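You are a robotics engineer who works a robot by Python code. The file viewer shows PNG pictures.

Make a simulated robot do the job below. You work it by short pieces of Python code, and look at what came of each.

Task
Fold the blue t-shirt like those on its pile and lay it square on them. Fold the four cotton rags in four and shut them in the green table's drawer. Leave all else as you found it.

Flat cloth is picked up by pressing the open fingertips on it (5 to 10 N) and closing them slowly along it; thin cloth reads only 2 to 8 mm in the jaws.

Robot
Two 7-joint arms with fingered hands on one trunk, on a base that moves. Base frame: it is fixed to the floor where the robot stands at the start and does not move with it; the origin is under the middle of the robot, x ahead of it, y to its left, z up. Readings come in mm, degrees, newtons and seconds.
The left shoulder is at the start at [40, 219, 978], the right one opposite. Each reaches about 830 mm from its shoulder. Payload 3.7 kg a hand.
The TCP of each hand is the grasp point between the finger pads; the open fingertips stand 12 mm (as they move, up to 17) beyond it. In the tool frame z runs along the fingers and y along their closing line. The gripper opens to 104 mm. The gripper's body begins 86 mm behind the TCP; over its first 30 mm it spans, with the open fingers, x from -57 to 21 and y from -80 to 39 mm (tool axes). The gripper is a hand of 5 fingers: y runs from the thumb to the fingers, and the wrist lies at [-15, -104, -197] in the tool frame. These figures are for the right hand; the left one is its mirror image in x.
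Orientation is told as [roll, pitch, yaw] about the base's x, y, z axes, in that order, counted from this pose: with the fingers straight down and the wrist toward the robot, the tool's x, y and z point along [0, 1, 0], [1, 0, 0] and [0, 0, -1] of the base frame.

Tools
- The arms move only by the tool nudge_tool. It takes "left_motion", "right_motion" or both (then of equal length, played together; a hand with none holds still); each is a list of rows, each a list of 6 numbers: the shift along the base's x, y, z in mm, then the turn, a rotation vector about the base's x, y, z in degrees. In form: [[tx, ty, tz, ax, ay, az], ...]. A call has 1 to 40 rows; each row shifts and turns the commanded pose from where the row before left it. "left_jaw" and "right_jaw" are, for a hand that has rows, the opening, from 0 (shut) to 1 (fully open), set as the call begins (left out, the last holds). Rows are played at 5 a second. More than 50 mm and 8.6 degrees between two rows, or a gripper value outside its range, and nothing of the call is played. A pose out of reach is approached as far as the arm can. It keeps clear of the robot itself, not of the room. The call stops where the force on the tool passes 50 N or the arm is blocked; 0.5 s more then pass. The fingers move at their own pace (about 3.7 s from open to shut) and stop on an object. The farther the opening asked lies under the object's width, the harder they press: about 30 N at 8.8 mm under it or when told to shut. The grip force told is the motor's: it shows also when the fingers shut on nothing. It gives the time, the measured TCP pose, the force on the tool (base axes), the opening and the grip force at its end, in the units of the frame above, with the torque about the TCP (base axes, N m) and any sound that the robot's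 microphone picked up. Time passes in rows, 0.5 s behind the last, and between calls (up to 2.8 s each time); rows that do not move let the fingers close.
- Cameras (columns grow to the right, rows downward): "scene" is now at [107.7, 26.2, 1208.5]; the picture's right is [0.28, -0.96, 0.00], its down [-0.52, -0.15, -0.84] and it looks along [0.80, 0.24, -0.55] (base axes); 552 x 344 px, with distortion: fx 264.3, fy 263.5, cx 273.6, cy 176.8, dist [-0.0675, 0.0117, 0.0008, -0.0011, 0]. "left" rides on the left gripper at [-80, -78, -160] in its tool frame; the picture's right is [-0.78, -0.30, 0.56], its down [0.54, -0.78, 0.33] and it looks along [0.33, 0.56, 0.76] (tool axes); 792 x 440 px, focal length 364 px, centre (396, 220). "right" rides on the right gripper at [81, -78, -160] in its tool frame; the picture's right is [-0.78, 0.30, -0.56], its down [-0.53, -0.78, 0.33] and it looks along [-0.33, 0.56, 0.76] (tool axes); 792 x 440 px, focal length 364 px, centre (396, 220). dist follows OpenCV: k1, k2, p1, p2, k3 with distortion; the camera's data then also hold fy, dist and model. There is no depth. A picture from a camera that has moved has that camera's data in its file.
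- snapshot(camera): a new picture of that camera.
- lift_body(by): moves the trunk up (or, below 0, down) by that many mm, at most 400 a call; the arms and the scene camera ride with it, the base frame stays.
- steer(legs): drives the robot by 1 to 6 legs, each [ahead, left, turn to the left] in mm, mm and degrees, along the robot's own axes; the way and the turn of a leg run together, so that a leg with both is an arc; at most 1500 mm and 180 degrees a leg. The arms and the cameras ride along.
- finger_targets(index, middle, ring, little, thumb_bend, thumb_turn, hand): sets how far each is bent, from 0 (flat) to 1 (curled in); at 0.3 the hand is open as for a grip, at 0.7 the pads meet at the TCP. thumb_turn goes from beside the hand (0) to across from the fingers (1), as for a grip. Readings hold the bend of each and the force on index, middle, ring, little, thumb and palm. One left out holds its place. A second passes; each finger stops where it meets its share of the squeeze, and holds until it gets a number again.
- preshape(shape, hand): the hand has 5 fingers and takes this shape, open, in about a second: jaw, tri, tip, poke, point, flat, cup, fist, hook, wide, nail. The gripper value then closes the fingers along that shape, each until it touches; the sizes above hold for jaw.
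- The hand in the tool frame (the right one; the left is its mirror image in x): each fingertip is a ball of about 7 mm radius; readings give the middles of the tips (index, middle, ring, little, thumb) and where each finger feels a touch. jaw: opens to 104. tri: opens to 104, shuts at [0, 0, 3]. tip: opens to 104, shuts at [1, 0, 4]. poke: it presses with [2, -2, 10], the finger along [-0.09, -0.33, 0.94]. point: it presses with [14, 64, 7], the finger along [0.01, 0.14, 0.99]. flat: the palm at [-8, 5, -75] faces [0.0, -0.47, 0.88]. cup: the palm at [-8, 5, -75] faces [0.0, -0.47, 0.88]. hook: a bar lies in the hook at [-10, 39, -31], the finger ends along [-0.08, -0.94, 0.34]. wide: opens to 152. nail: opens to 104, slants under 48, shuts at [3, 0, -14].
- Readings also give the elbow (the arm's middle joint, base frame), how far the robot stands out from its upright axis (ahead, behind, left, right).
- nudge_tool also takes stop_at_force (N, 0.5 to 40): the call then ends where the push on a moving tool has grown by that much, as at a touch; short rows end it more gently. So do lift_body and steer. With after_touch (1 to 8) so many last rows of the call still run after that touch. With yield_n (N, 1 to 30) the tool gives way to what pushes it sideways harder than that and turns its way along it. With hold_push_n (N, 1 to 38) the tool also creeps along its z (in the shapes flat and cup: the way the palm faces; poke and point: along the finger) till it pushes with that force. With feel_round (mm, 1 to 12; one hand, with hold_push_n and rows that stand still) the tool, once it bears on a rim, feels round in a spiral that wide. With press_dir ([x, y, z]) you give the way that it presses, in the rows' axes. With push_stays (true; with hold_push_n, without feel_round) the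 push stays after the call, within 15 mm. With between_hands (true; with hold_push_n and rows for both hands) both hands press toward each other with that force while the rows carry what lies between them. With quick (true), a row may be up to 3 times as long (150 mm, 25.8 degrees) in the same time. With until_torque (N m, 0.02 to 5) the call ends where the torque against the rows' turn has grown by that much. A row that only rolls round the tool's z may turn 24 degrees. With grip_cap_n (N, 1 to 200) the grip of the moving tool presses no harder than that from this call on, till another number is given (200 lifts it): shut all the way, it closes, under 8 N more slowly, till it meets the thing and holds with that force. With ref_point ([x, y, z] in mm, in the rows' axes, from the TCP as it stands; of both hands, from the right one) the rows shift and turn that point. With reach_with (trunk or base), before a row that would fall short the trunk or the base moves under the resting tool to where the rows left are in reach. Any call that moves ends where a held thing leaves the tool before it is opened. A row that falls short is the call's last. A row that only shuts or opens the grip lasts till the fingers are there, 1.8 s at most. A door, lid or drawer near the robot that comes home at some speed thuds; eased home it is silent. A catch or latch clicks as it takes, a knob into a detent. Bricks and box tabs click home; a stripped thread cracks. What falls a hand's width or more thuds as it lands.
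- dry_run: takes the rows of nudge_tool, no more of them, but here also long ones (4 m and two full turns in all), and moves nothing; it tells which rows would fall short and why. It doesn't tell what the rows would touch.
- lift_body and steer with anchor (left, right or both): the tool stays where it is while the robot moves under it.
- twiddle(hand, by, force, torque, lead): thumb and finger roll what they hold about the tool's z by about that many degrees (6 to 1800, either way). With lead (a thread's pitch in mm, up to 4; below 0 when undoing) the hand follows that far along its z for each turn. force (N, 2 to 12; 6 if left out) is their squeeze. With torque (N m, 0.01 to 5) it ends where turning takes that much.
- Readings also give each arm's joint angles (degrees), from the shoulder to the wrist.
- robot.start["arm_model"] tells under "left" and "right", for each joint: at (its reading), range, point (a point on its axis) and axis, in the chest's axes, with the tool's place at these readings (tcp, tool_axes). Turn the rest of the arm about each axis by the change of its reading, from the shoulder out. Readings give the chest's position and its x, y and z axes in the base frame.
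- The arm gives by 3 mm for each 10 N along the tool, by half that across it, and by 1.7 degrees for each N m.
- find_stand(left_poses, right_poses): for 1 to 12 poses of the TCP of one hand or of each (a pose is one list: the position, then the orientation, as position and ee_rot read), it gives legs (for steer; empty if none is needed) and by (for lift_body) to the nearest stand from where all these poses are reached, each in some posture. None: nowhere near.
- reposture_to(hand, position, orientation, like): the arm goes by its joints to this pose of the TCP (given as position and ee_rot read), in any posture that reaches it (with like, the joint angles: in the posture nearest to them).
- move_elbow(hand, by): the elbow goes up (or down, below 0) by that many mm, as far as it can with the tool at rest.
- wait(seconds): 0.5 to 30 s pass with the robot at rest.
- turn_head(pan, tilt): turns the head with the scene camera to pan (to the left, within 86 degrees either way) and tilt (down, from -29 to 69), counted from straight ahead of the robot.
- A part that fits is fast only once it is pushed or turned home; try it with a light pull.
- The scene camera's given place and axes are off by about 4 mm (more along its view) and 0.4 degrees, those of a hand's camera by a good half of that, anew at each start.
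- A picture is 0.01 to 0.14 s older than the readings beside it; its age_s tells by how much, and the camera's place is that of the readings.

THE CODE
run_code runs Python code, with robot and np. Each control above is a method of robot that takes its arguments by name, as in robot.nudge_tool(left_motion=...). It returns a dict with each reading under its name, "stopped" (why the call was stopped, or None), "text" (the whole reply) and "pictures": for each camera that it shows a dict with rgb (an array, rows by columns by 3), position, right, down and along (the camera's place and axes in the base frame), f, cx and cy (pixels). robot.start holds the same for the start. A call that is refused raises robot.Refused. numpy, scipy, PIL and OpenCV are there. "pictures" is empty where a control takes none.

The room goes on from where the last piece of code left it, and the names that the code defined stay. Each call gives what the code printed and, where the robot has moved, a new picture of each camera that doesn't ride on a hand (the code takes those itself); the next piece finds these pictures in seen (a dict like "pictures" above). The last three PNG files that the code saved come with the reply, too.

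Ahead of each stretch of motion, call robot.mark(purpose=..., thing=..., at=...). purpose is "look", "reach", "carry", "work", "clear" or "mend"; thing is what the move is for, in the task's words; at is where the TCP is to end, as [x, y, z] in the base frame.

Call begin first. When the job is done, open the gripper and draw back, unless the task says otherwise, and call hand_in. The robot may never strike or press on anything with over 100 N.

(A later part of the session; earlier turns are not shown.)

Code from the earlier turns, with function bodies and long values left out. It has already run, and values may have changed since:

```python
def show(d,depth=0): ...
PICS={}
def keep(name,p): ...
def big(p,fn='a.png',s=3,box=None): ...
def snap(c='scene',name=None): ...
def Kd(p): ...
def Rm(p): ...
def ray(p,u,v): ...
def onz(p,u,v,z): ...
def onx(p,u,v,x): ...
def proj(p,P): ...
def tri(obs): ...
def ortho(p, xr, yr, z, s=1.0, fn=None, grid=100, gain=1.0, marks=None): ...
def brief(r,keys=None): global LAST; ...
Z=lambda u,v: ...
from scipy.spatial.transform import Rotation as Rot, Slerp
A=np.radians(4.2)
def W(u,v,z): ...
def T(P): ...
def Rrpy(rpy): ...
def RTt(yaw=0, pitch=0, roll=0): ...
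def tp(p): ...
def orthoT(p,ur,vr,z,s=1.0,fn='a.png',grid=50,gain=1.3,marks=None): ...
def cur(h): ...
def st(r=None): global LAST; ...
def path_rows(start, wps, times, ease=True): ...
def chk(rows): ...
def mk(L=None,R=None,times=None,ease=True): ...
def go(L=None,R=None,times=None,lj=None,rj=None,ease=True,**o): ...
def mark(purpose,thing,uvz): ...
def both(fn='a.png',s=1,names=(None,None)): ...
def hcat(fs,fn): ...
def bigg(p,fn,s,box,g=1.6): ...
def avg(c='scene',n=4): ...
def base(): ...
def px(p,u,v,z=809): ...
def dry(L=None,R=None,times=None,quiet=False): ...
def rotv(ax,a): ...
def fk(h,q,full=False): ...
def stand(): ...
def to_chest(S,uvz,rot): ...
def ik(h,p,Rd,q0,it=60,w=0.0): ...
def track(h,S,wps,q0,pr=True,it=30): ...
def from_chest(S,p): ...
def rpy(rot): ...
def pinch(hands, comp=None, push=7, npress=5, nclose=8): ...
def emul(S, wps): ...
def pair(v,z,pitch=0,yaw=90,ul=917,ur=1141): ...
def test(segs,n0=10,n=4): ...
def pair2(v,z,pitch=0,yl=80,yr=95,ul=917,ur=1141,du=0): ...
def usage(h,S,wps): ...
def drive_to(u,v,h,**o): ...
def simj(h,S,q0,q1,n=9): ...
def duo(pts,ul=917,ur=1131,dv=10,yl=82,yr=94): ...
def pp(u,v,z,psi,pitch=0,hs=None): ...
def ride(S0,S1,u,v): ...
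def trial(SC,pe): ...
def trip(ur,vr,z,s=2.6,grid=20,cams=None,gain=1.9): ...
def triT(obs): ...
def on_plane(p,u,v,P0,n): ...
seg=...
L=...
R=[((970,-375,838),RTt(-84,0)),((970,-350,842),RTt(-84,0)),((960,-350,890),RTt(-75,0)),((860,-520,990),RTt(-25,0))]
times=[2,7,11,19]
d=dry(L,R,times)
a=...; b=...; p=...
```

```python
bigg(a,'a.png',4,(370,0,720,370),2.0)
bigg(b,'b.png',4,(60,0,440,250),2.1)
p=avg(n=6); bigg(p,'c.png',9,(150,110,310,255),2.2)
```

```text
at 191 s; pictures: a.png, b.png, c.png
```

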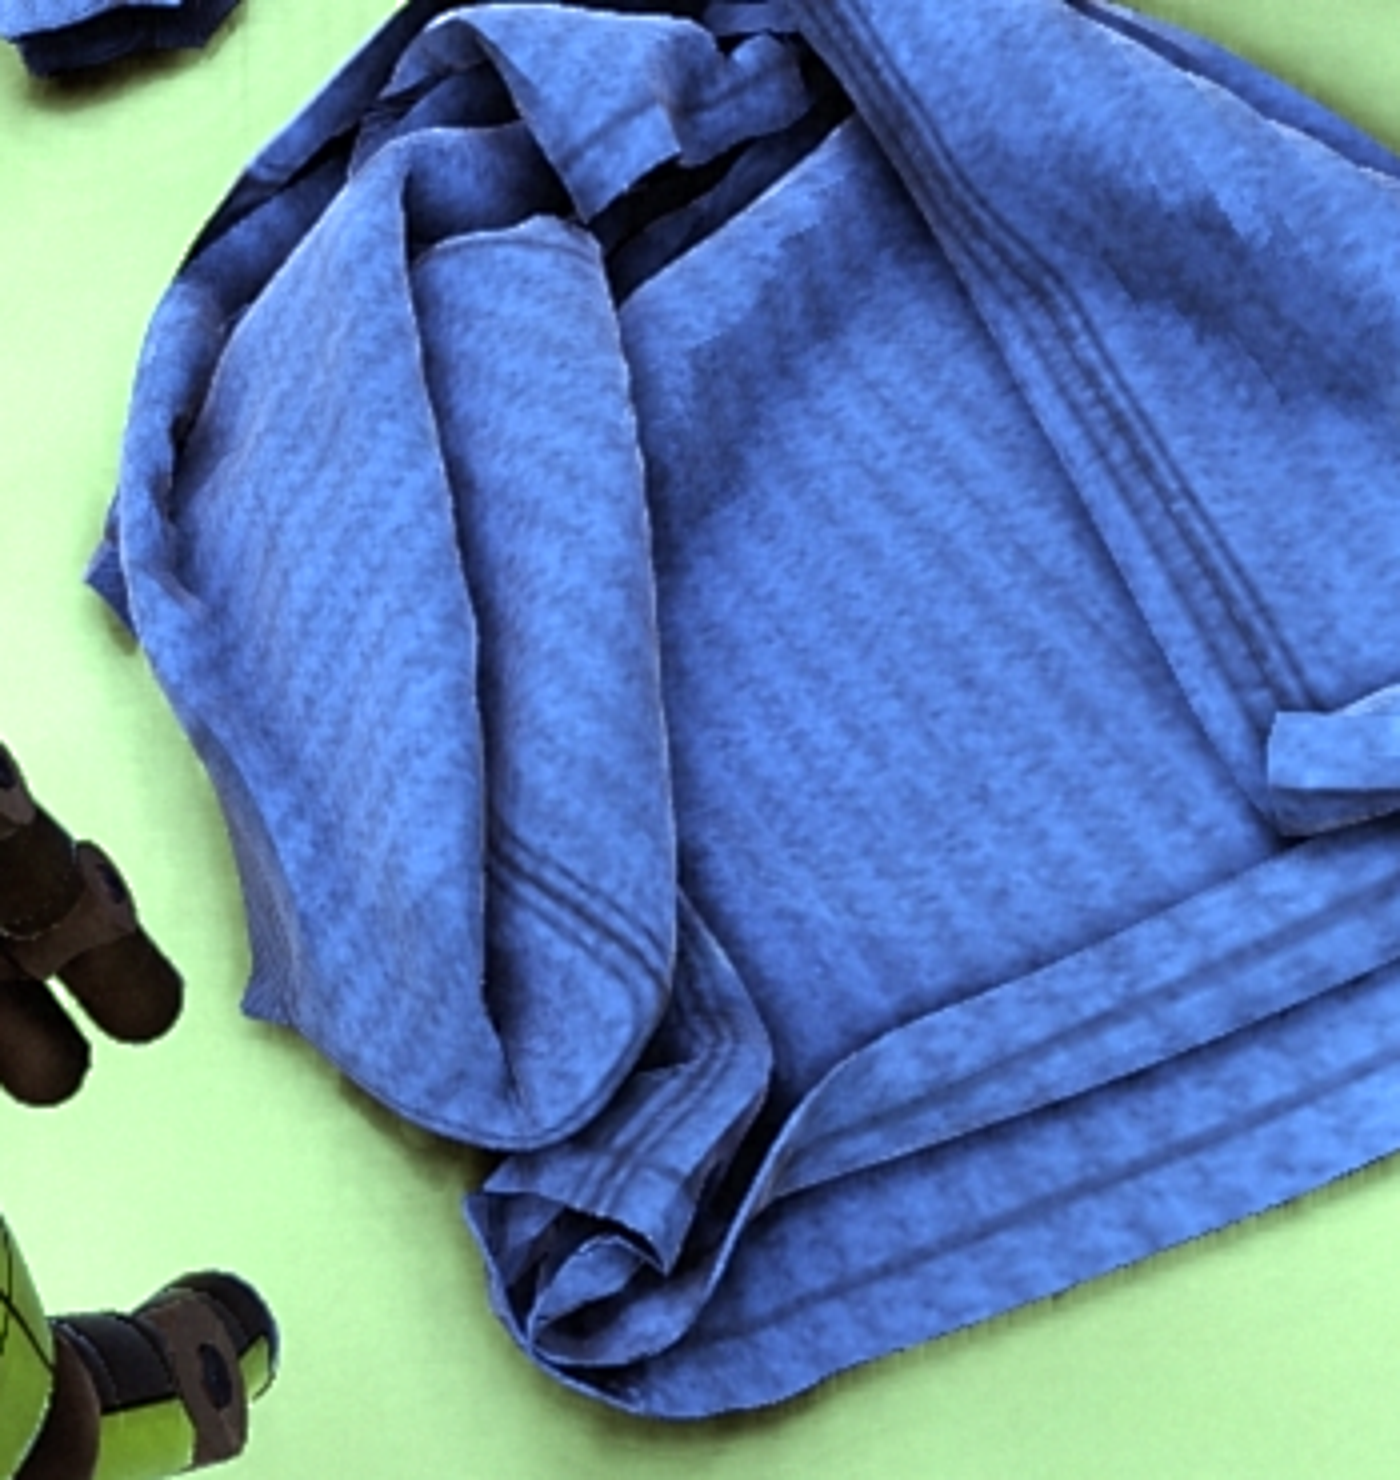

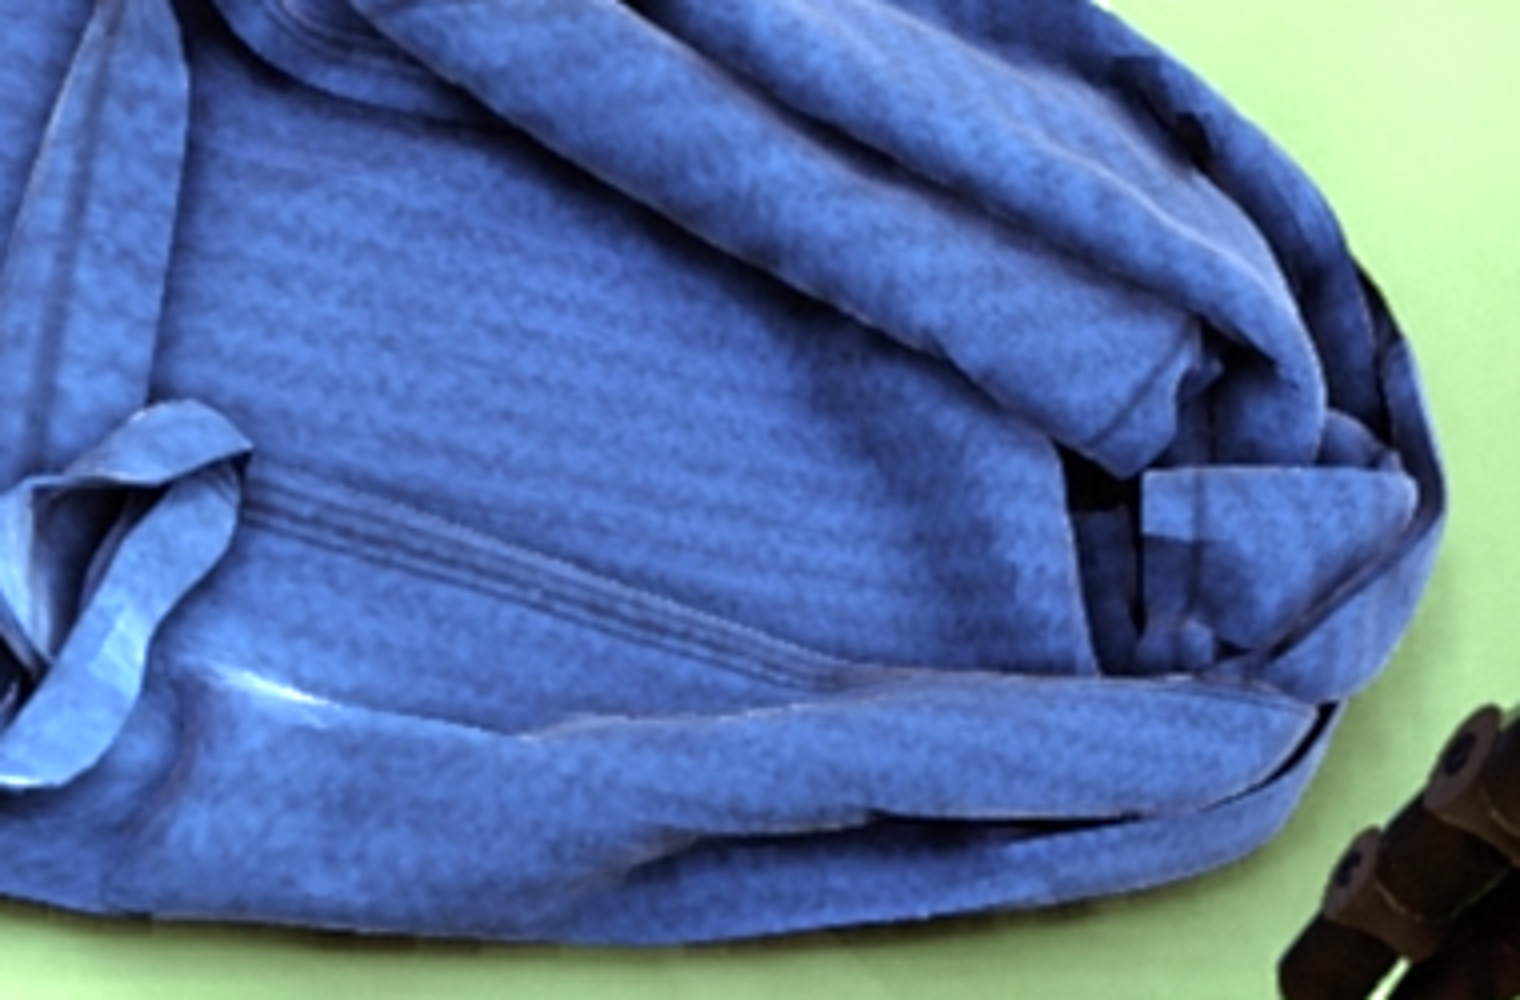

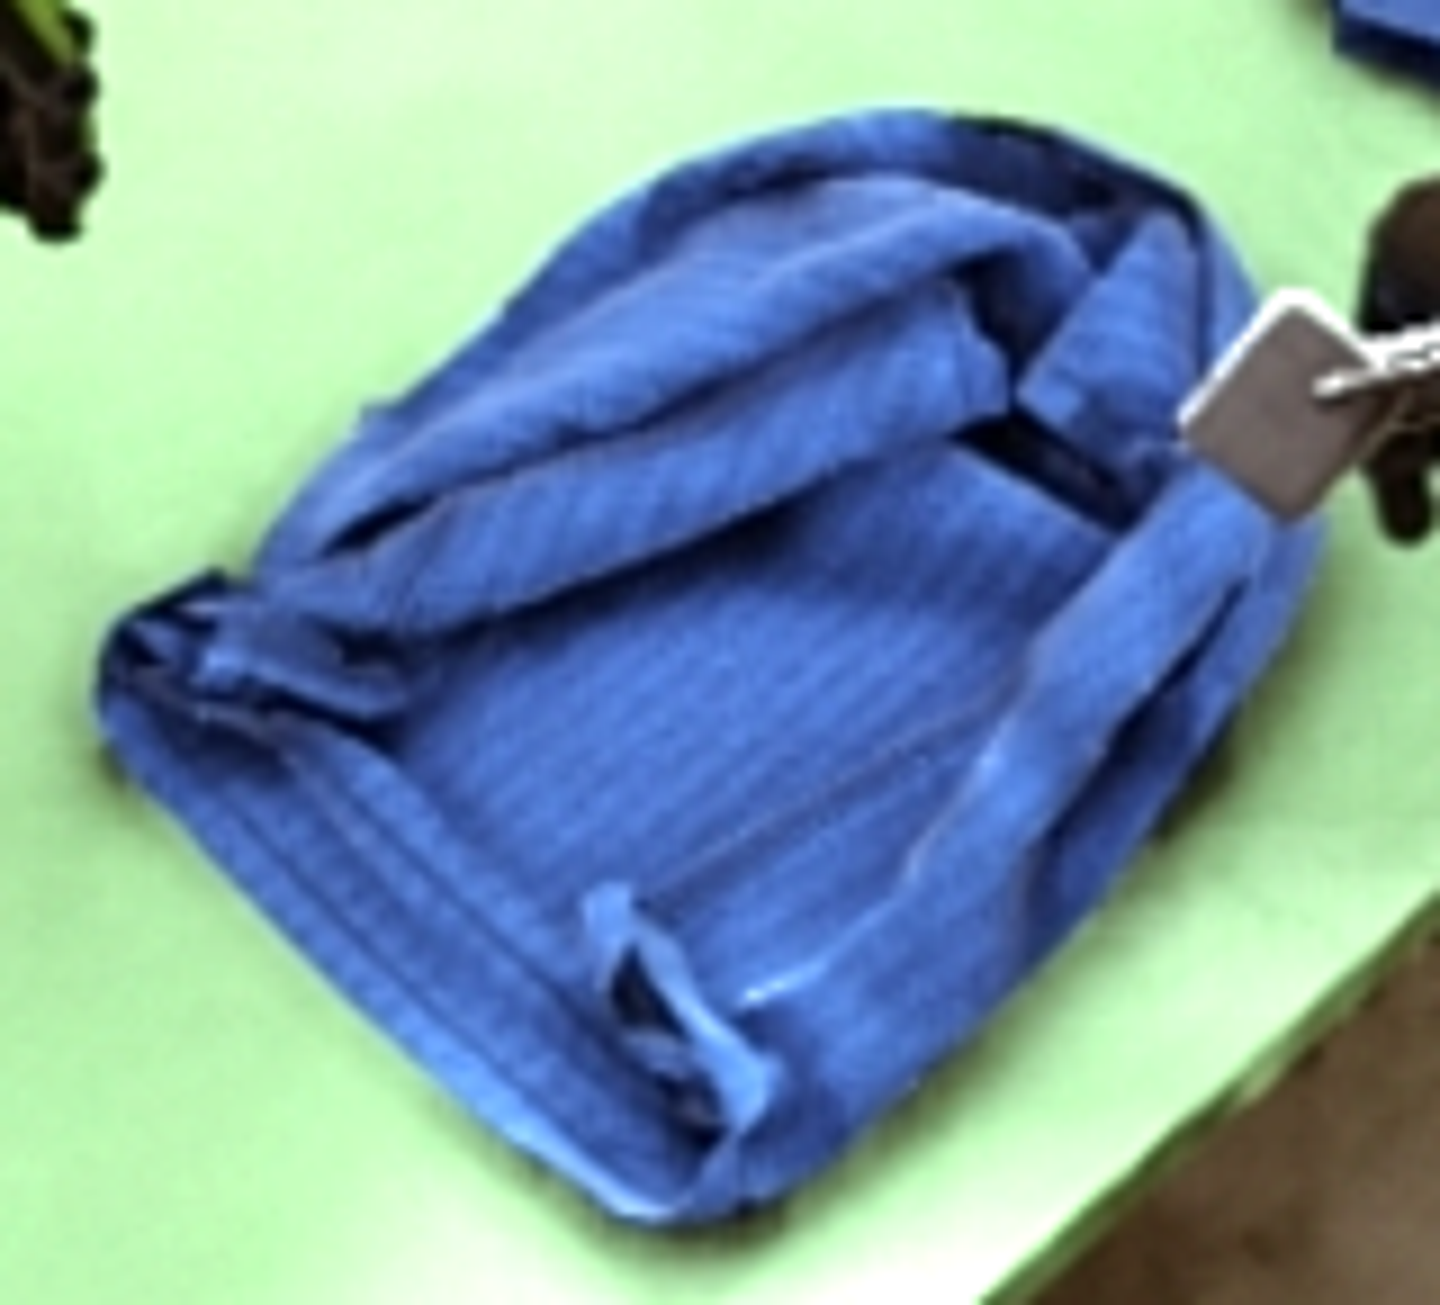

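```python
trip((900,1260),(-460,-260),820,cams=(a,b,p))
def pq(u,v,z,pitch,psi=-90,hs=100):
    Rz=Rot.from_euler('z',psi,degrees=True); Ry=Rot.from_euler('y',pitch,degrees=True); RA=Rot.from_euler('z',A)
    l=np.array([u,v,z])+Rz.apply([0,hs,0]); r_=np.array([u,v,z])+Rz.apply([0,-hs,0])
    return (tuple(l),RA*Rz*Ry*Rot.from_euler('z',-6,degrees=True)),(tuple(r_),RA*Rz*Ry*Rot.from_euler('z',10,degrees=True))
S0=stand(); print(S0)
for S1,top in (((S0[0],-320,-41,1230),(1060,-740,1450,-55)),((S0[0],-320,-41,1230),(1060,-740,1450,-35))):
    seg1=[pq(1060,-335,900,0),pq(1060,-335,820,0),pq(1060,-400,1000,-12),pq(1060,-520,1200,-25),pq(1060,-570,1300,-35)]
    seg2=[pq(*top),pq(1060,-560,1270,-30)]
    L=[q[0] for q in seg1]+emul(S1,[q[0] for q in seg2]); R=[q[1] for q in seg1]+emul(S1,[q[1] for q in seg2])
    d=dry(L,R,[8,10,15,21,25,31,38])
```

```text
(np.float64(610.5460639624174), np.float64(-174.68441195481594), -41.0, np.float64(1195.9999999999998))
{'left_motion': (61.9, 3.6), 'right_motion': (61.9, 6.9)} every row is in reach
{'left_motion': (61.9, 2.5), 'right_motion': (61.9, 6.9)} left hand would fall short: row 29, 30, 31, 32, 33 (row 29: the arm is stretched; short by 12.0 mm and 0.0 degrees; another posture of the arm reaches the last pose; with reach_with the robot looks for a place from which the rows are in reach)
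at 191 s; pictures: scene, a.png
```

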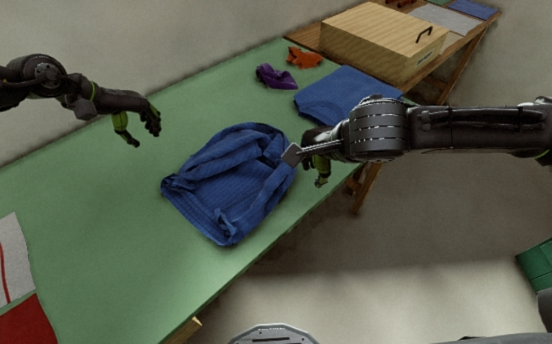

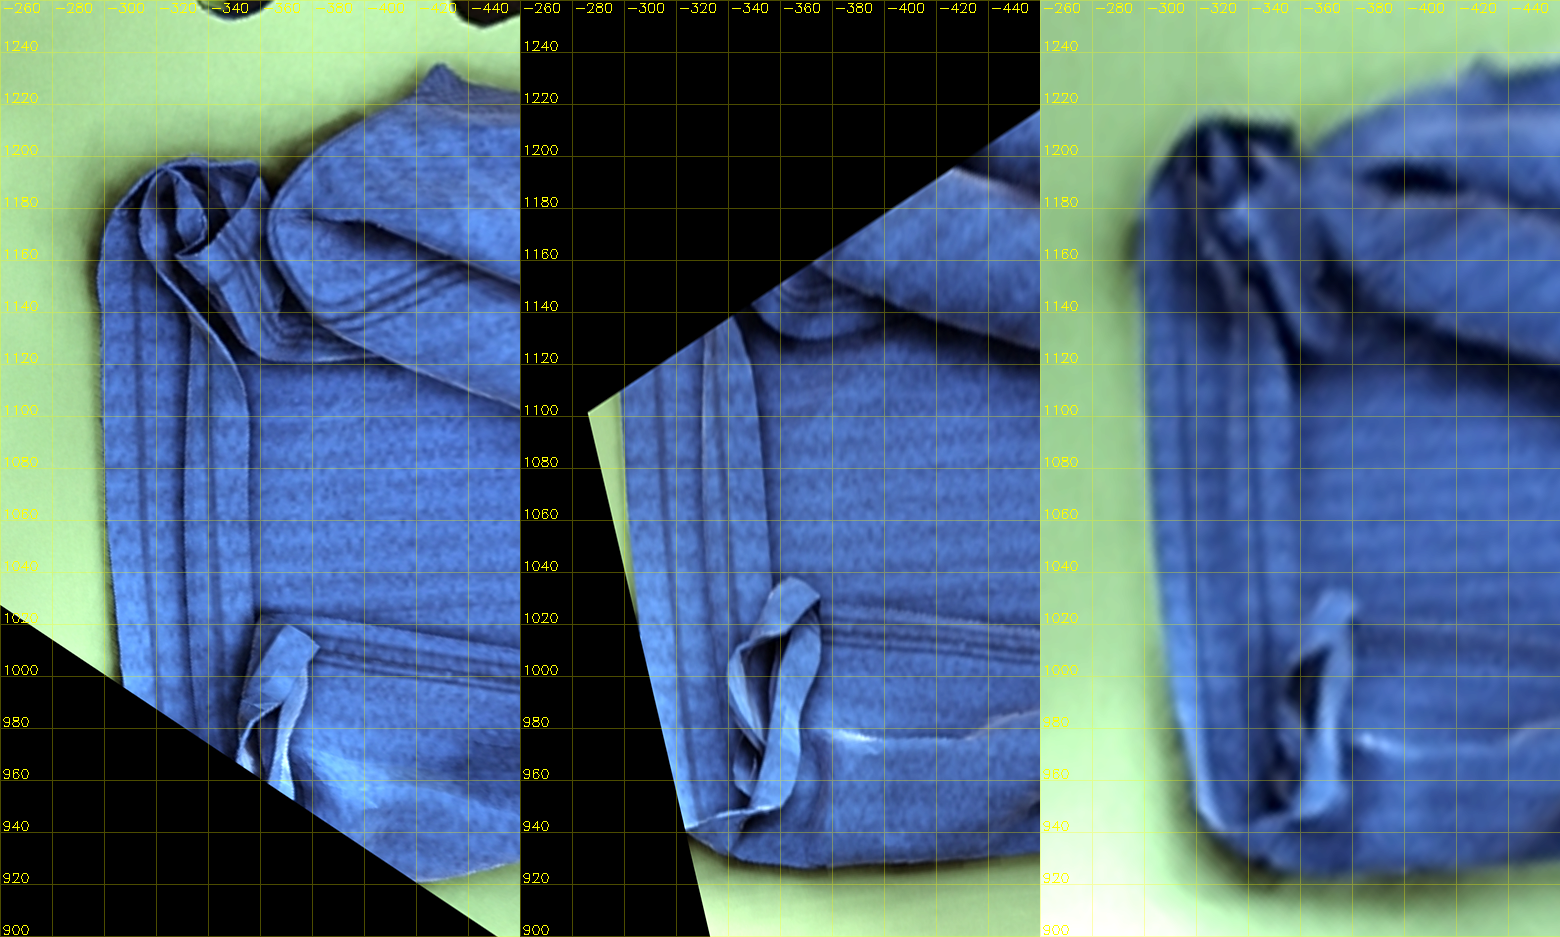

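```python
mark('mend','the blue t-shirt: hem corners',(1158,-330,820))
L=[((1170,-330,930),RTt(-92)),((1159,-330,870),RTt(-96)),((1159,-330,836),RTt(-96))]
R=[((925,-410,930),RTt(-58)),((961,-356,872),RTt(-80)),((961,-356,836),RTt(-80))]
times=[6,11,14]
d=dry(L,R,times)
if 'every row is in reach' in d['text']:
    r=go(L,R,times,lj=0.34,rj=0.41)
    r=pinch(['left','right'],{'left':10,'right':12},push=8,npress=8,nclose=9)
    r=go([((1159,-365,900),RTt(-96,-5))],[((961,-390,900),RTt(-80,-5))],[6])
    a,b=both('a.png',1,('l32','r32'))
```

```text
{'left_motion': (12.6, 1.1), 'right_motion': (26.8, 5.5)} every row is in reach
t=194.4 stopped=None base(u,v,h)=[ 607. -173.],-41.0 chestz=1195.7
  left: [1159.3 -329.6  835.6] rot [  0.1   0.1 -95.8] F [0.0, 0.0, -0.1] w 35.2 g 0.0 ff [0.0, 0.0, 0.0, 0.0, 0.0, 0.1] elbow [1097.    3. 1197.]
  right: [ 961.1 -355.9  835.9] rot [ -0.1   0.1 -80.1] F [0.0, 0.0, 0.0] w 43.2 g 0.1 ff [0.1, 0.0, 0.0, 0.0, 0.1, 0.0] elbow [ 757. -494. 1071.]
  >> left joints allow a turn about the tool's z of: [330.0, -10.0]
  >> right joints allow a turn about the tool's z of: [50.0, -120.0]
t=196.5 stopped=None base(u,v,h)=[ 607. -173.],-41.0 chestz=1195.6
  left: [1159.3 -331.   819.6] rot [  0.4  -0.4 -95.8] F [-0.1, 0.9, 7.9] w 36.0 g 0.1 ff [0.1, 0.0, 0.0, 0.1, 0.0, 0.0] elbow [ 1.097e+03 -1.000e+00  1.184e+03]
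  right: [ 960.8 -356.1  816.8] rot [  0.1  -0.4 -80.2] F [-0.9, -0.5, 9.0] w 43.2 g 0.0 ff [0.0, 0.0, 0.0, 0.1, 0.0, 0.1] elbow [ 754. -489. 1062.]
  >> left joints allow a turn about the tool's z of: [330.0, -10.0]
  >> right joints allow a turn about the tool's z of: [50.0, -130.0]
t=198.9 stopped=None base(u,v,h)=[ 607. -173.],-41.0 chestz=1195.7
  left: [1157.7 -341.3  819.8] rot [  0.2  -0.3 -95.7] F [-1.5, -1.2, 7.3] w 0.0 g 30.4 ff [0.0, 0.0, 0.0, 0.1, 0.0, 0.1] elbow [1098.  -10. 1184.]
  right: [ 963.2 -368.3  818.1] rot [  0.1  -0.2 -80.1] F [0.2, 0.2, 8.9] w 0.0 g 20.9 ff [0.1, 0.0, 0.1, 0.0, 0.0, 0.0] elbow [ 752. -497. 1064.]
  >> left joints allow a turn about the tool's z of: [90.0, -10.0]
  >> right joints allow a turn about the tool's z of: [50.0, -120.0]
t=200.7 stopped=None base(u,v,h)=[ 607. -173.],-41.0 chestz=1195.7
  left: [1159.2 -363.1  896.1] rot [  0.   -4.5 -96.1] F [-0.1, 0.1, -0.6] w 0.0 g 30.2 ff [0.0, 0.1, 0.1, 0.1, 0.1, 0.0] elbow [1096.    3. 1216.]
  right: [ 960.7 -389.4  896.2] rot [ -0.1  -4.8 -79.8] F [0.2, 0.2, -0.4] w 0.0 g 29.5 ff [0.0, 0.0, 0.1, 0.0, 0.0, 0.1] elbow [ 763. -518. 1123.]
  >> left joints allow a turn about the tool's z of: [330.0, -10.0]
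  >> right joints allow a turn about the tool's z of: [40.0, -110.0]
at 201 s; pictures: scene, a.png
```

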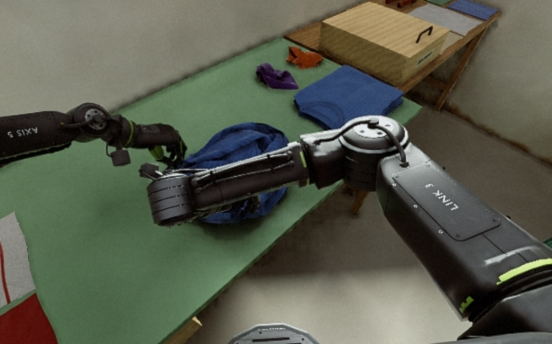

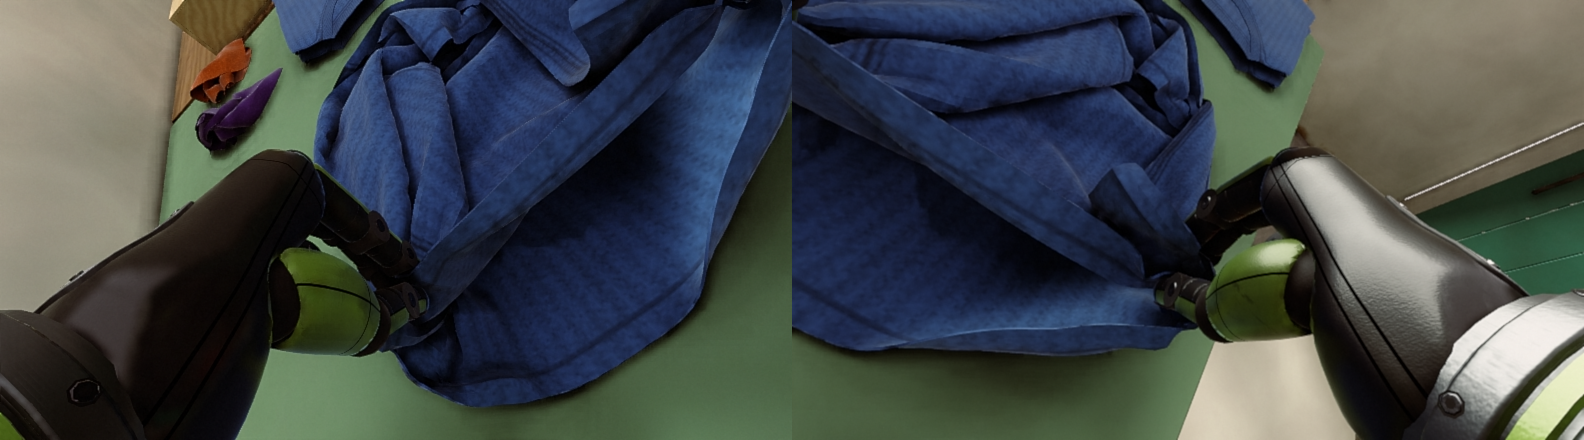

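```python
r=go([((1158,-342,832),RTt(-96,-3))],[((963,-368,832),RTt(-80,0))],[6])
r=go([((1159,-332,834),RTt(-96,-6)),((1160,-326,848),RTt(-96,-8))],None,[5,8],lj=0.42)
a=snap('left','l33'); b=snap('right'); trip((900,1260),(-460,-260),812,cams=(a,b)); bigg(a,'b.png',2,(0,0,792,440),1.8)
```

```text
t=202.6 stopped=None base(u,v,h)=[ 607. -173.],-41.0 chestz=1195.9
  left: [1158.  -342.   831.4] rot [  0.   -3.4 -96.1] F [0.1, -0.3, 0.3] w 0.0 g 30.4 ff [0.1, 0.1, 0.0, 0.0, 0.0, 0.1] elbow [1096.    5. 1182.]
  right: [ 962.7 -367.1  831.7] rot [  0.    0.  -79.9] F [0.4, -0.2, -0.1] w 0.0 g 30.4 ff [0.1, 0.1, 0.1, 0.0, 0.0, 0.0] elbow [ 750. -499. 1064.]
  >> left joints allow a turn about the tool's z of: [330.0, -10.0]
  >> right joints allow a turn about the tool's z of: [50.0, -120.0]
t=204.7 stopped=None base(u,v,h)=[ 607. -173.],-41.0 chestz=1195.7
  left: [1159.9 -326.1  848.2] rot [ -0.1  -7.6 -95.8] F [-0.1, 0.2, 0.0] w 44.0 g 0.1 ff [0.1, 0.0, 0.0, 0.0, 0.1, 0.0] elbow [1091.   37. 1178.]
  right: [ 962.7 -367.1  832.1] rot [  0.1   0.  -80. ] F [0.3, 0.1, -0.1] w 0.0 g 29.7 ff [0.0, 0.1, 0.0, 0.1, 0.0, 0.1] elbow [ 750. -499. 1064.]
  >> left joints allow a turn about the tool's z of: [340.0, -10.0]
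at 205 s; pictures: scene, a.png, b.png
```

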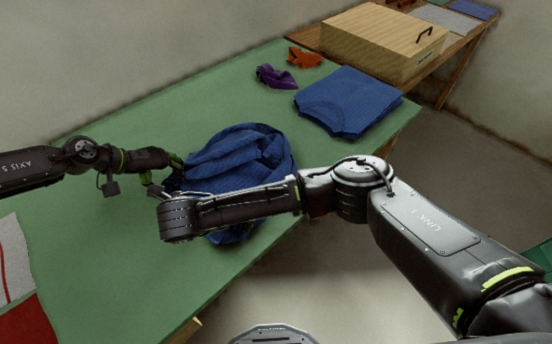

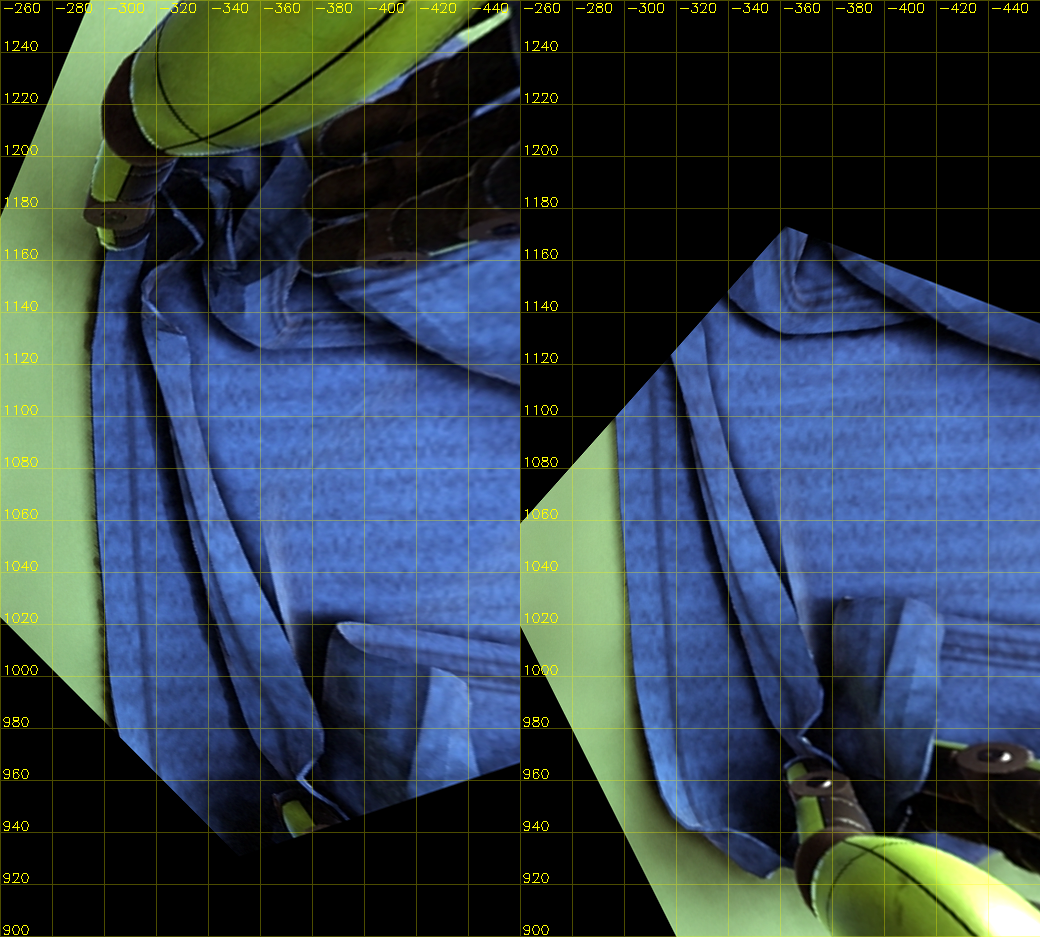

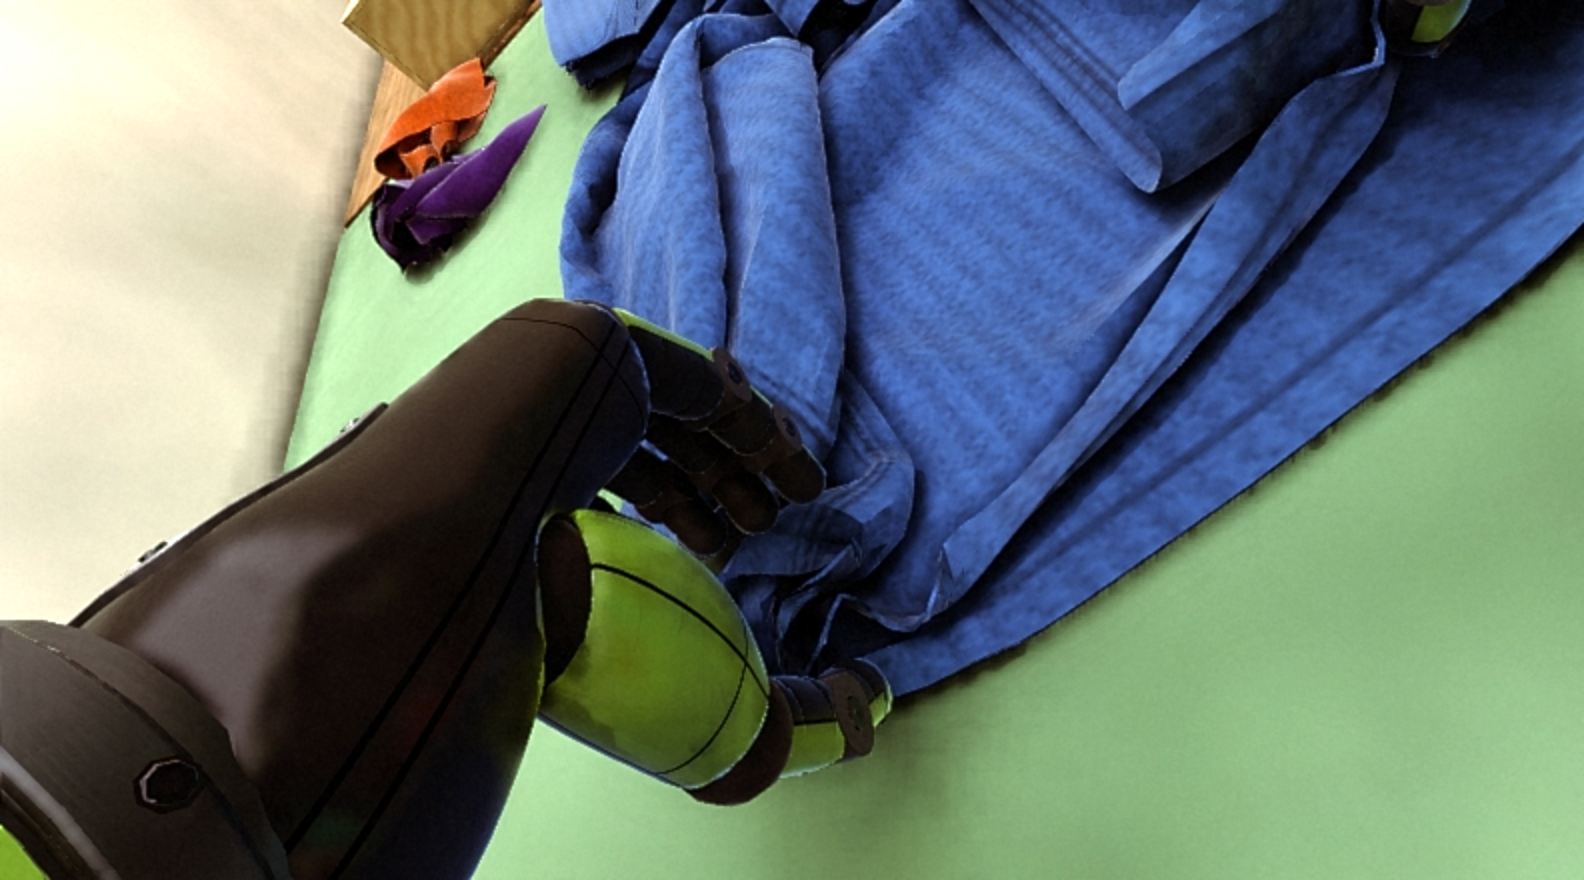

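```python
r=go([((1156,-335,828),RTt(-96,-8))],None,[3],lj=0.38)
r=pinch(['left'],{'left':4},push=9,npress=6,nclose=10)
a=snap('left','l34'); bigg(a,'a.png',2,(0,0,792,440),1.8)
r=go([((1158,-350,870),RTt(-96,-8))],[((962,-377,868),RTt(-80,-4))],[4])
a,b=both('b.png',1,('l35','r35'))
```

```text
t=205.8 stopped=None base(u,v,h)=[ 607. -173.],-41.0 chestz=1195.7
  left: [1155.8 -335.2  828.4] rot [  0.2  -7.9 -95.8] F [0.4, 0.4, 0.4] w 40.0 g 0.0 ff [0.0, 0.0, 0.1, 0.0, 0.1, 0.0] elbow [1092.   27. 1165.]
  right: [ 962.6 -367.4  832. ] rot [  0.1   0.  -80. ] F [0.3, 0.2, -0.2] w 0.0 g 30.5 ff [0.1, 0.0, 0.0, 0.0, 0.0, 0.1] elbow [ 750. -499. 1064.]
  >> left joints allow a turn about the tool's z of: [360.0, -20.0]
t=207.4 stopped=None base(u,v,h)=[ 607. -173.],-41.0 chestz=1195.7
  left: [1156.3 -337.2  819.2] rot [  0.3  -7.9 -96.1] F [-0.7, 2.0, 9.2] w 40.8 g 0.0 ff [0.1, 0.0, 0.1, 0.0, 0.1, 0.0] elbow [1092.   22. 1158.]
  right: [ 962.3 -367.1  832.1] rot [  0.1   0.  -80. ] F [0.2, 0.1, -0.1] w 0.0 g 30.3 ff [0.0, 0.0, 0.0, 0.0, 0.0, 0.1] elbow [ 750. -499. 1064.]
  >> left joints allow a turn about the tool's z of: [360.0, -20.0]
t=212.2 stopped=None base(u,v,h)=[ 607. -173.],-41.0 chestz=1195.8
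  left: [1156.1 -341.3  818.7] rot [  0.3  -8.3 -96.2] F [0.1, 1.5, 7.8] w 0.0 g 29.7 ff [0.0, 0.0, 0.0, 0.1, 0.0, 0.1] elbow [1091.   20. 1156.]
  right: [ 962.6 -367.3  832.1] rot [  0.1   0.  -80. ] F [0.2, 0.2, 0.1] w 0.0 g 30.1 ff [0.0, 0.0, 0.0, 0.1, 0.0, 0.0] elbow [ 750. -499. 1064.]
  >> left joints allow a turn about the tool's z of: [360.0, -20.0]
t=213.8 stopped=None base(u,v,h)=[ 607. -173.],-41.0 chestz=1195.8
  left: [1157.6 -348.9  865.4] rot [  0.1  -8.  -95.8] F [-0.4, -0.4, -0.5] w 0.0 g 30.6 ff [0.0, 0.1, 0.0, 0.1, 0.0, 0.0] elbow [1094.   23. 1188.]
  right: [ 962.1 -377.8  867.5] rot [ -0.2  -3.8 -79.9] F [0.0, 0.0, -0.7] w 0.0 g 29.9 ff [0.1, 0.0, 0.0, 0.0, 0.0, 0.1] elbow [ 760. -506. 1093.]
  >> left joints allow a turn about the tool's z of: [330.0, -10.0]
  >> right joints allow a turn about the tool's z of: [40.0, -120.0]
at 214 s; pictures: scene, a.png, b.png
```

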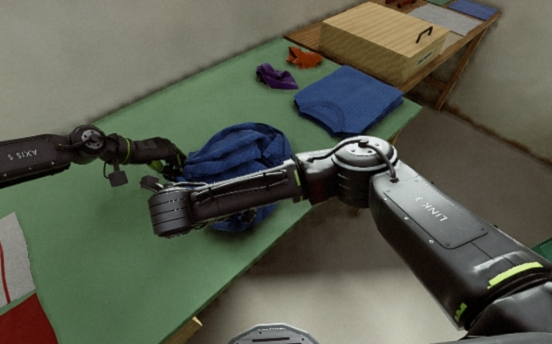

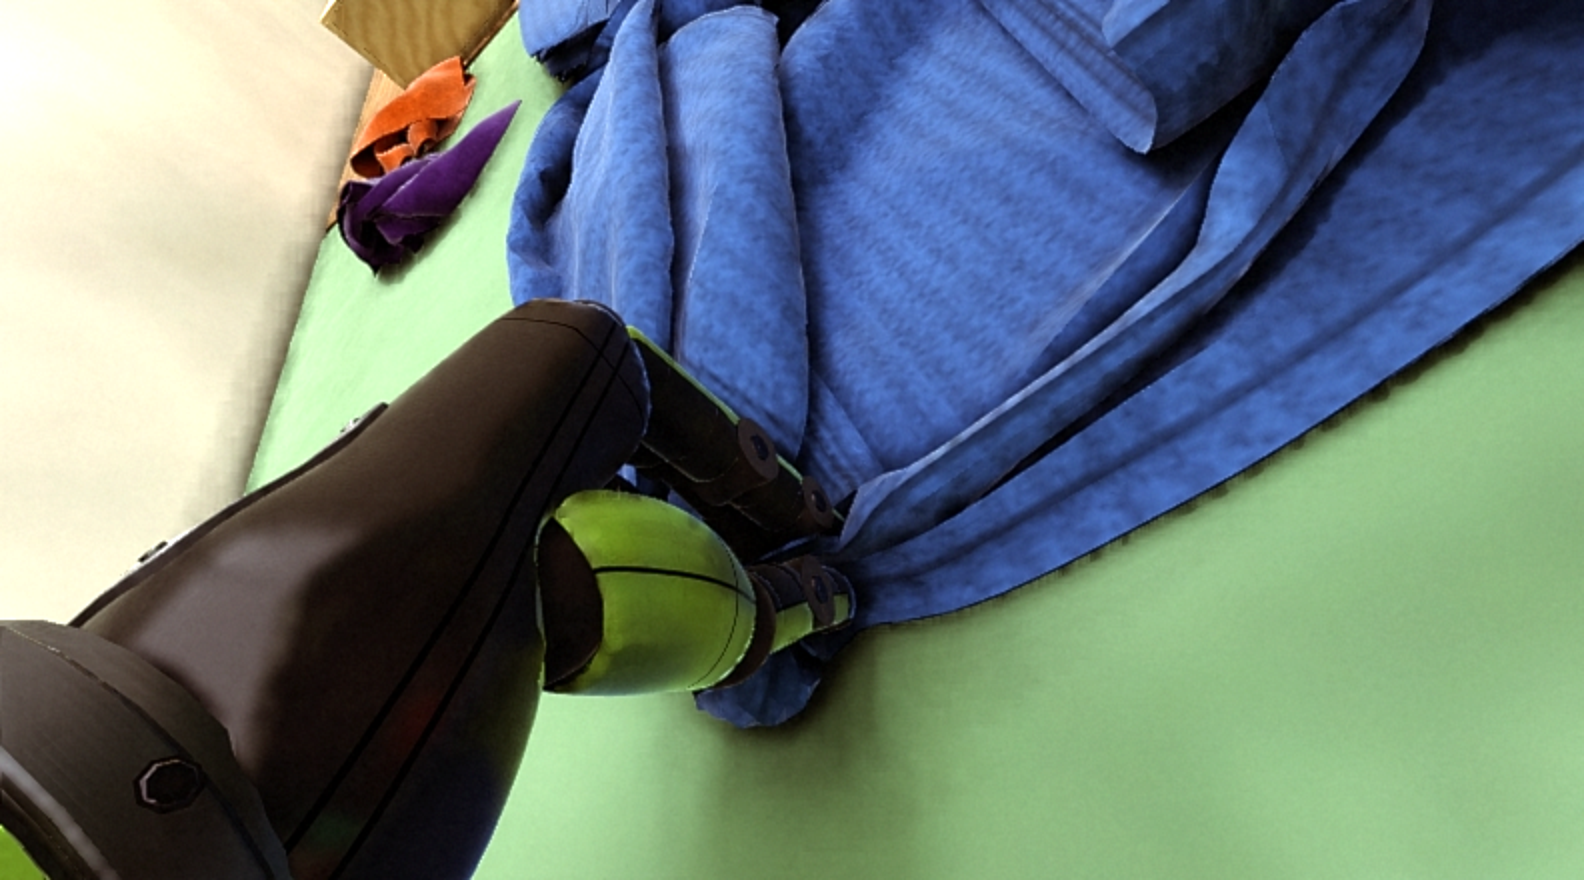

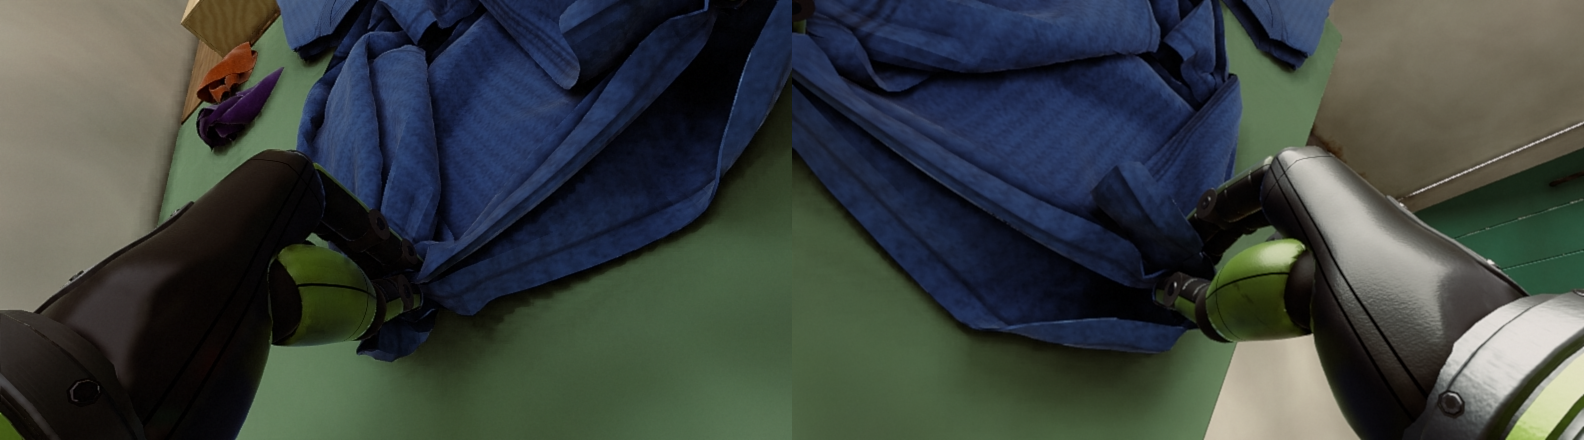

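```python
r=go([((1157,-342,834),RTt(-96,-8))],[((962,-367,832),RTt(-80,-6))],[4])
r=go(None,[((961,-357,838),RTt(-80,-8)),((961,-354,846),RTt(-80,-8))],[5,9],rj=0.45)
a=snap('left'); b=snap('right','r36'); trip((900,1260),(-460,-260),812,cams=(a,b))
```

```text
t=218.1 stopped=None base(u,v,h)=[ 607. -173.],-41.0 chestz=1195.9
  left: [1157.2 -342.5  834.7] rot [ -0.1  -8.  -95.9] F [-0.1, -0.2, 0.0] w 0.0 g 30.5 ff [0.1, 0.0, 0.0, 0.0, 0.0, 0.1] elbow [1093.   21. 1168.]
  right: [ 962.2 -365.8  832. ] rot [  0.   -6.4 -80. ] F [0.0, 0.3, -0.2] w 0.0 g 30.0 ff [0.0, 0.0, 0.0, 0.1, 0.1, 0.0] elbow [ 756. -484. 1060.]
  >> left joints allow a turn about the tool's z of: [350.0, -20.0]
  >> right joints allow a turn about the tool's z of: [40.0, -120.0]
t=220.2 stopped=None base(u,v,h)=[ 607. -173.],-41.0 chestz=1196.0
  left: [1157.3 -342.6  834.8] rot [ -0.1  -8.  -95.8] F [-0.2, -0.2, -0.1] w 0.0 g 29.4 ff [0.0, 0.0, 0.1, 0.0, 0.1, 0.0] elbow [1093.   21. 1168.]
  right: [ 961.2 -355.   846.5] rot [  0.2  -7.9 -80. ] F [-0.1, 0.1, -0.1] w 48.0 g 0.1 ff [0.0, 0.0, 0.0, 0.0, 0.1, 0.0] elbow [ 771. -476. 1085.]
  >> right joints allow a turn about the tool's z of: [30.0, -130.0]
at 220 s; pictures: scene, a.png
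```

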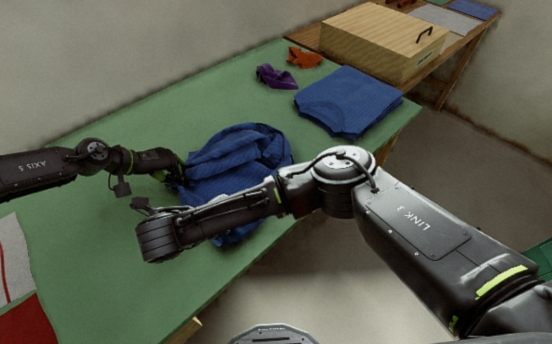

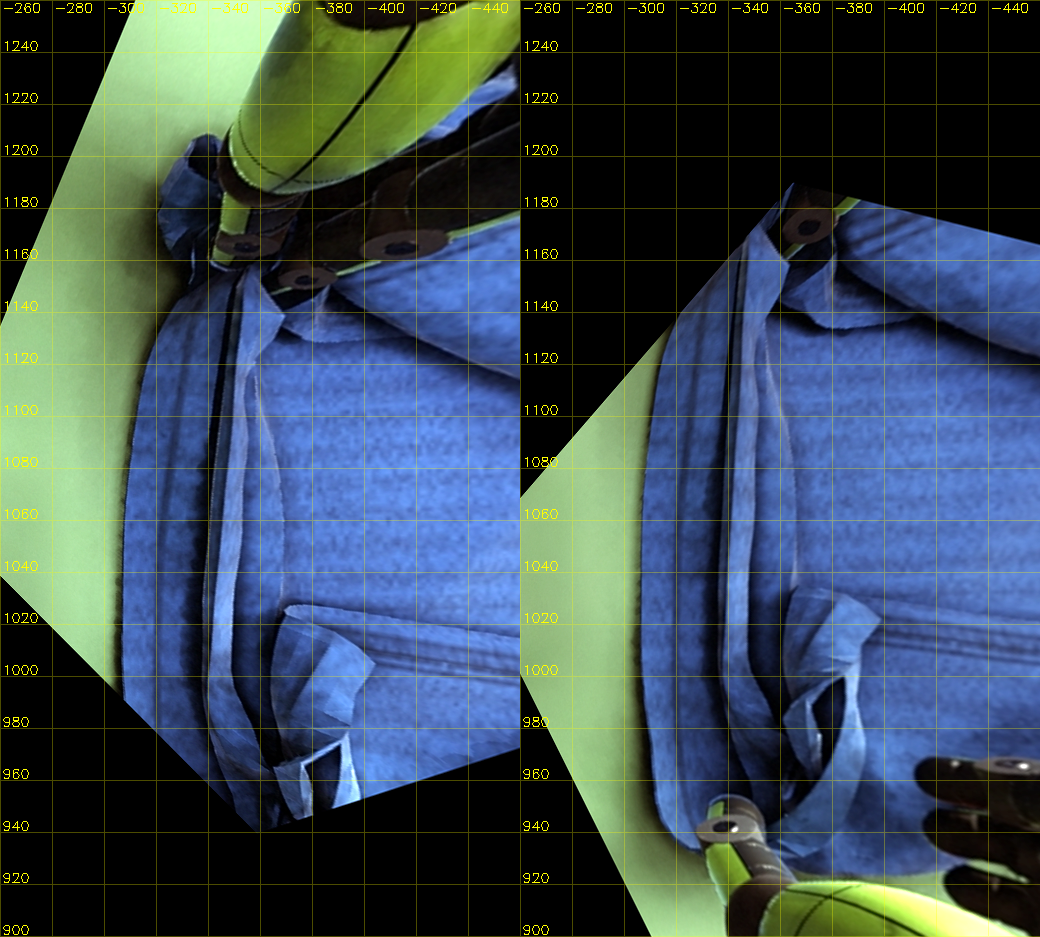

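```python
r=go(None,[((961,-356,829),RTt(-80,-8))],[3])
r=pinch(['right'],{'right':4},push=9,npress=6,nclose=11)
mark('mend','the blue t-shirt: hang it straight by the hem',(1060,-570,1300))
def pq2(u,v,z,pitch):
    l,r_=pq(u,v,z,pitch,hs=99); return ((l[0][0],l[0][1]+7,z),l[1]),((r_[0][0],r_[0][1]-7,z),r_[1])
seg=[pq2(1060,-362,900,-9),pq2(1060,-400,1000,-12)]
r=go([q[0] for q in seg],[q[1] for q in seg],[5,10])
a,b=both('b.png',1,('l37','r37'))
```

```text
t=221.2 stopped=None base(u,v,h)=[ 607. -173.],-41.0 chestz=1195.8
  left: [1157.2 -342.8  834.9] rot [ -0.1  -8.  -95.9] F [0.1, -0.4, 0.0] w 0.0 g 30.2 ff [0.0, 0.0, 0.0, 0.1, 0.1, 0.1] elbow [1093.   21. 1168.]
  right: [ 960.9 -355.2  829.1] rot [ -0.   -7.9 -80. ] F [0.0, 0.3, -0.1] w 48.0 g 0.2 ff [0.1, 0.0, 0.0, 0.0, 0.0, 0.0] elbow [ 763. -472. 1065.]
  >> right joints allow a turn about the tool's z of: [30.0, -130.0]
t=222.6 stopped=None base(u,v,h)=[ 607. -173.],-41.0 chestz=1196.0
  left: [1157.  -342.2  834.8] rot [  0.   -8.  -95.8] F [0.0, -0.2, 0.0] w 0.0 g 29.8 ff [0.1, 0.1, 0.0, 0.0, 0.0, 0.1] elbow [1093.   21. 1168.]
  right: [ 962.1 -356.4  819.4] rot [  0.3  -7.4 -80. ] F [-0.5, 1.5, 10.8] w 47.2 g 0.1 ff [0.1, 0.0, 0.1, 0.0, 0.4, 0.0] elbow [ 762. -471. 1060.]
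  >> right joints allow a turn about the tool's z of: [30.0, -130.0]
t=227.4 stopped=None base(u,v,h)=[ 607. -173.],-41.0 chestz=1195.9
  left: [1156.9 -342.4  834.9] rot [  0.   -8.  -95.9] F [0.0, -0.1, -0.2] w 0.0 g 30.3 ff [0.0, 0.1, 0.0, 0.0, 0.0, 0.1] elbow [1093.   21. 1168.]
  right: [ 962.6 -360.9  817.4] rot [  0.2  -8.  -80.1] F [-1.3, 2.4, 9.6] w 0.0 g 30.2 ff [0.0, 0.1, 0.0, 0.0, 0.0, 0.0] elbow [ 761. -473. 1060.]
  >> right joints allow a turn about the tool's z of: [30.0, -130.0]
t=229.9 stopped=None base(u,v,h)=[ 607. -173.],-41.0 chestz=1195.8
  left: [1158.9 -393.4 1000.3] rot [  0.9 -11.8 -96.3] F [-0.6, -0.1, -0.3] w 0.0 g 29.6 ff [0.0, 0.0, 0.0, 0.0, 0.0, 0.1] elbow [1091.   17. 1247.]
  right: [ 959.9 -408.   996. ] rot [ -2.4 -11.5 -79.7] F [0.0, -0.3, -0.4] w 0.0 g 29.8 ff [0.0, 0.1, 0.0, 0.0, 0.1, 0.0] elbow [ 774. -510. 1242.]
  >> left joints allow a turn about the tool's z of: [330.0, -20.0]
  >> right joints allow a turn about the tool's z of: [50.0, -280.0]
at 230 s; pictures: scene, b.png
```

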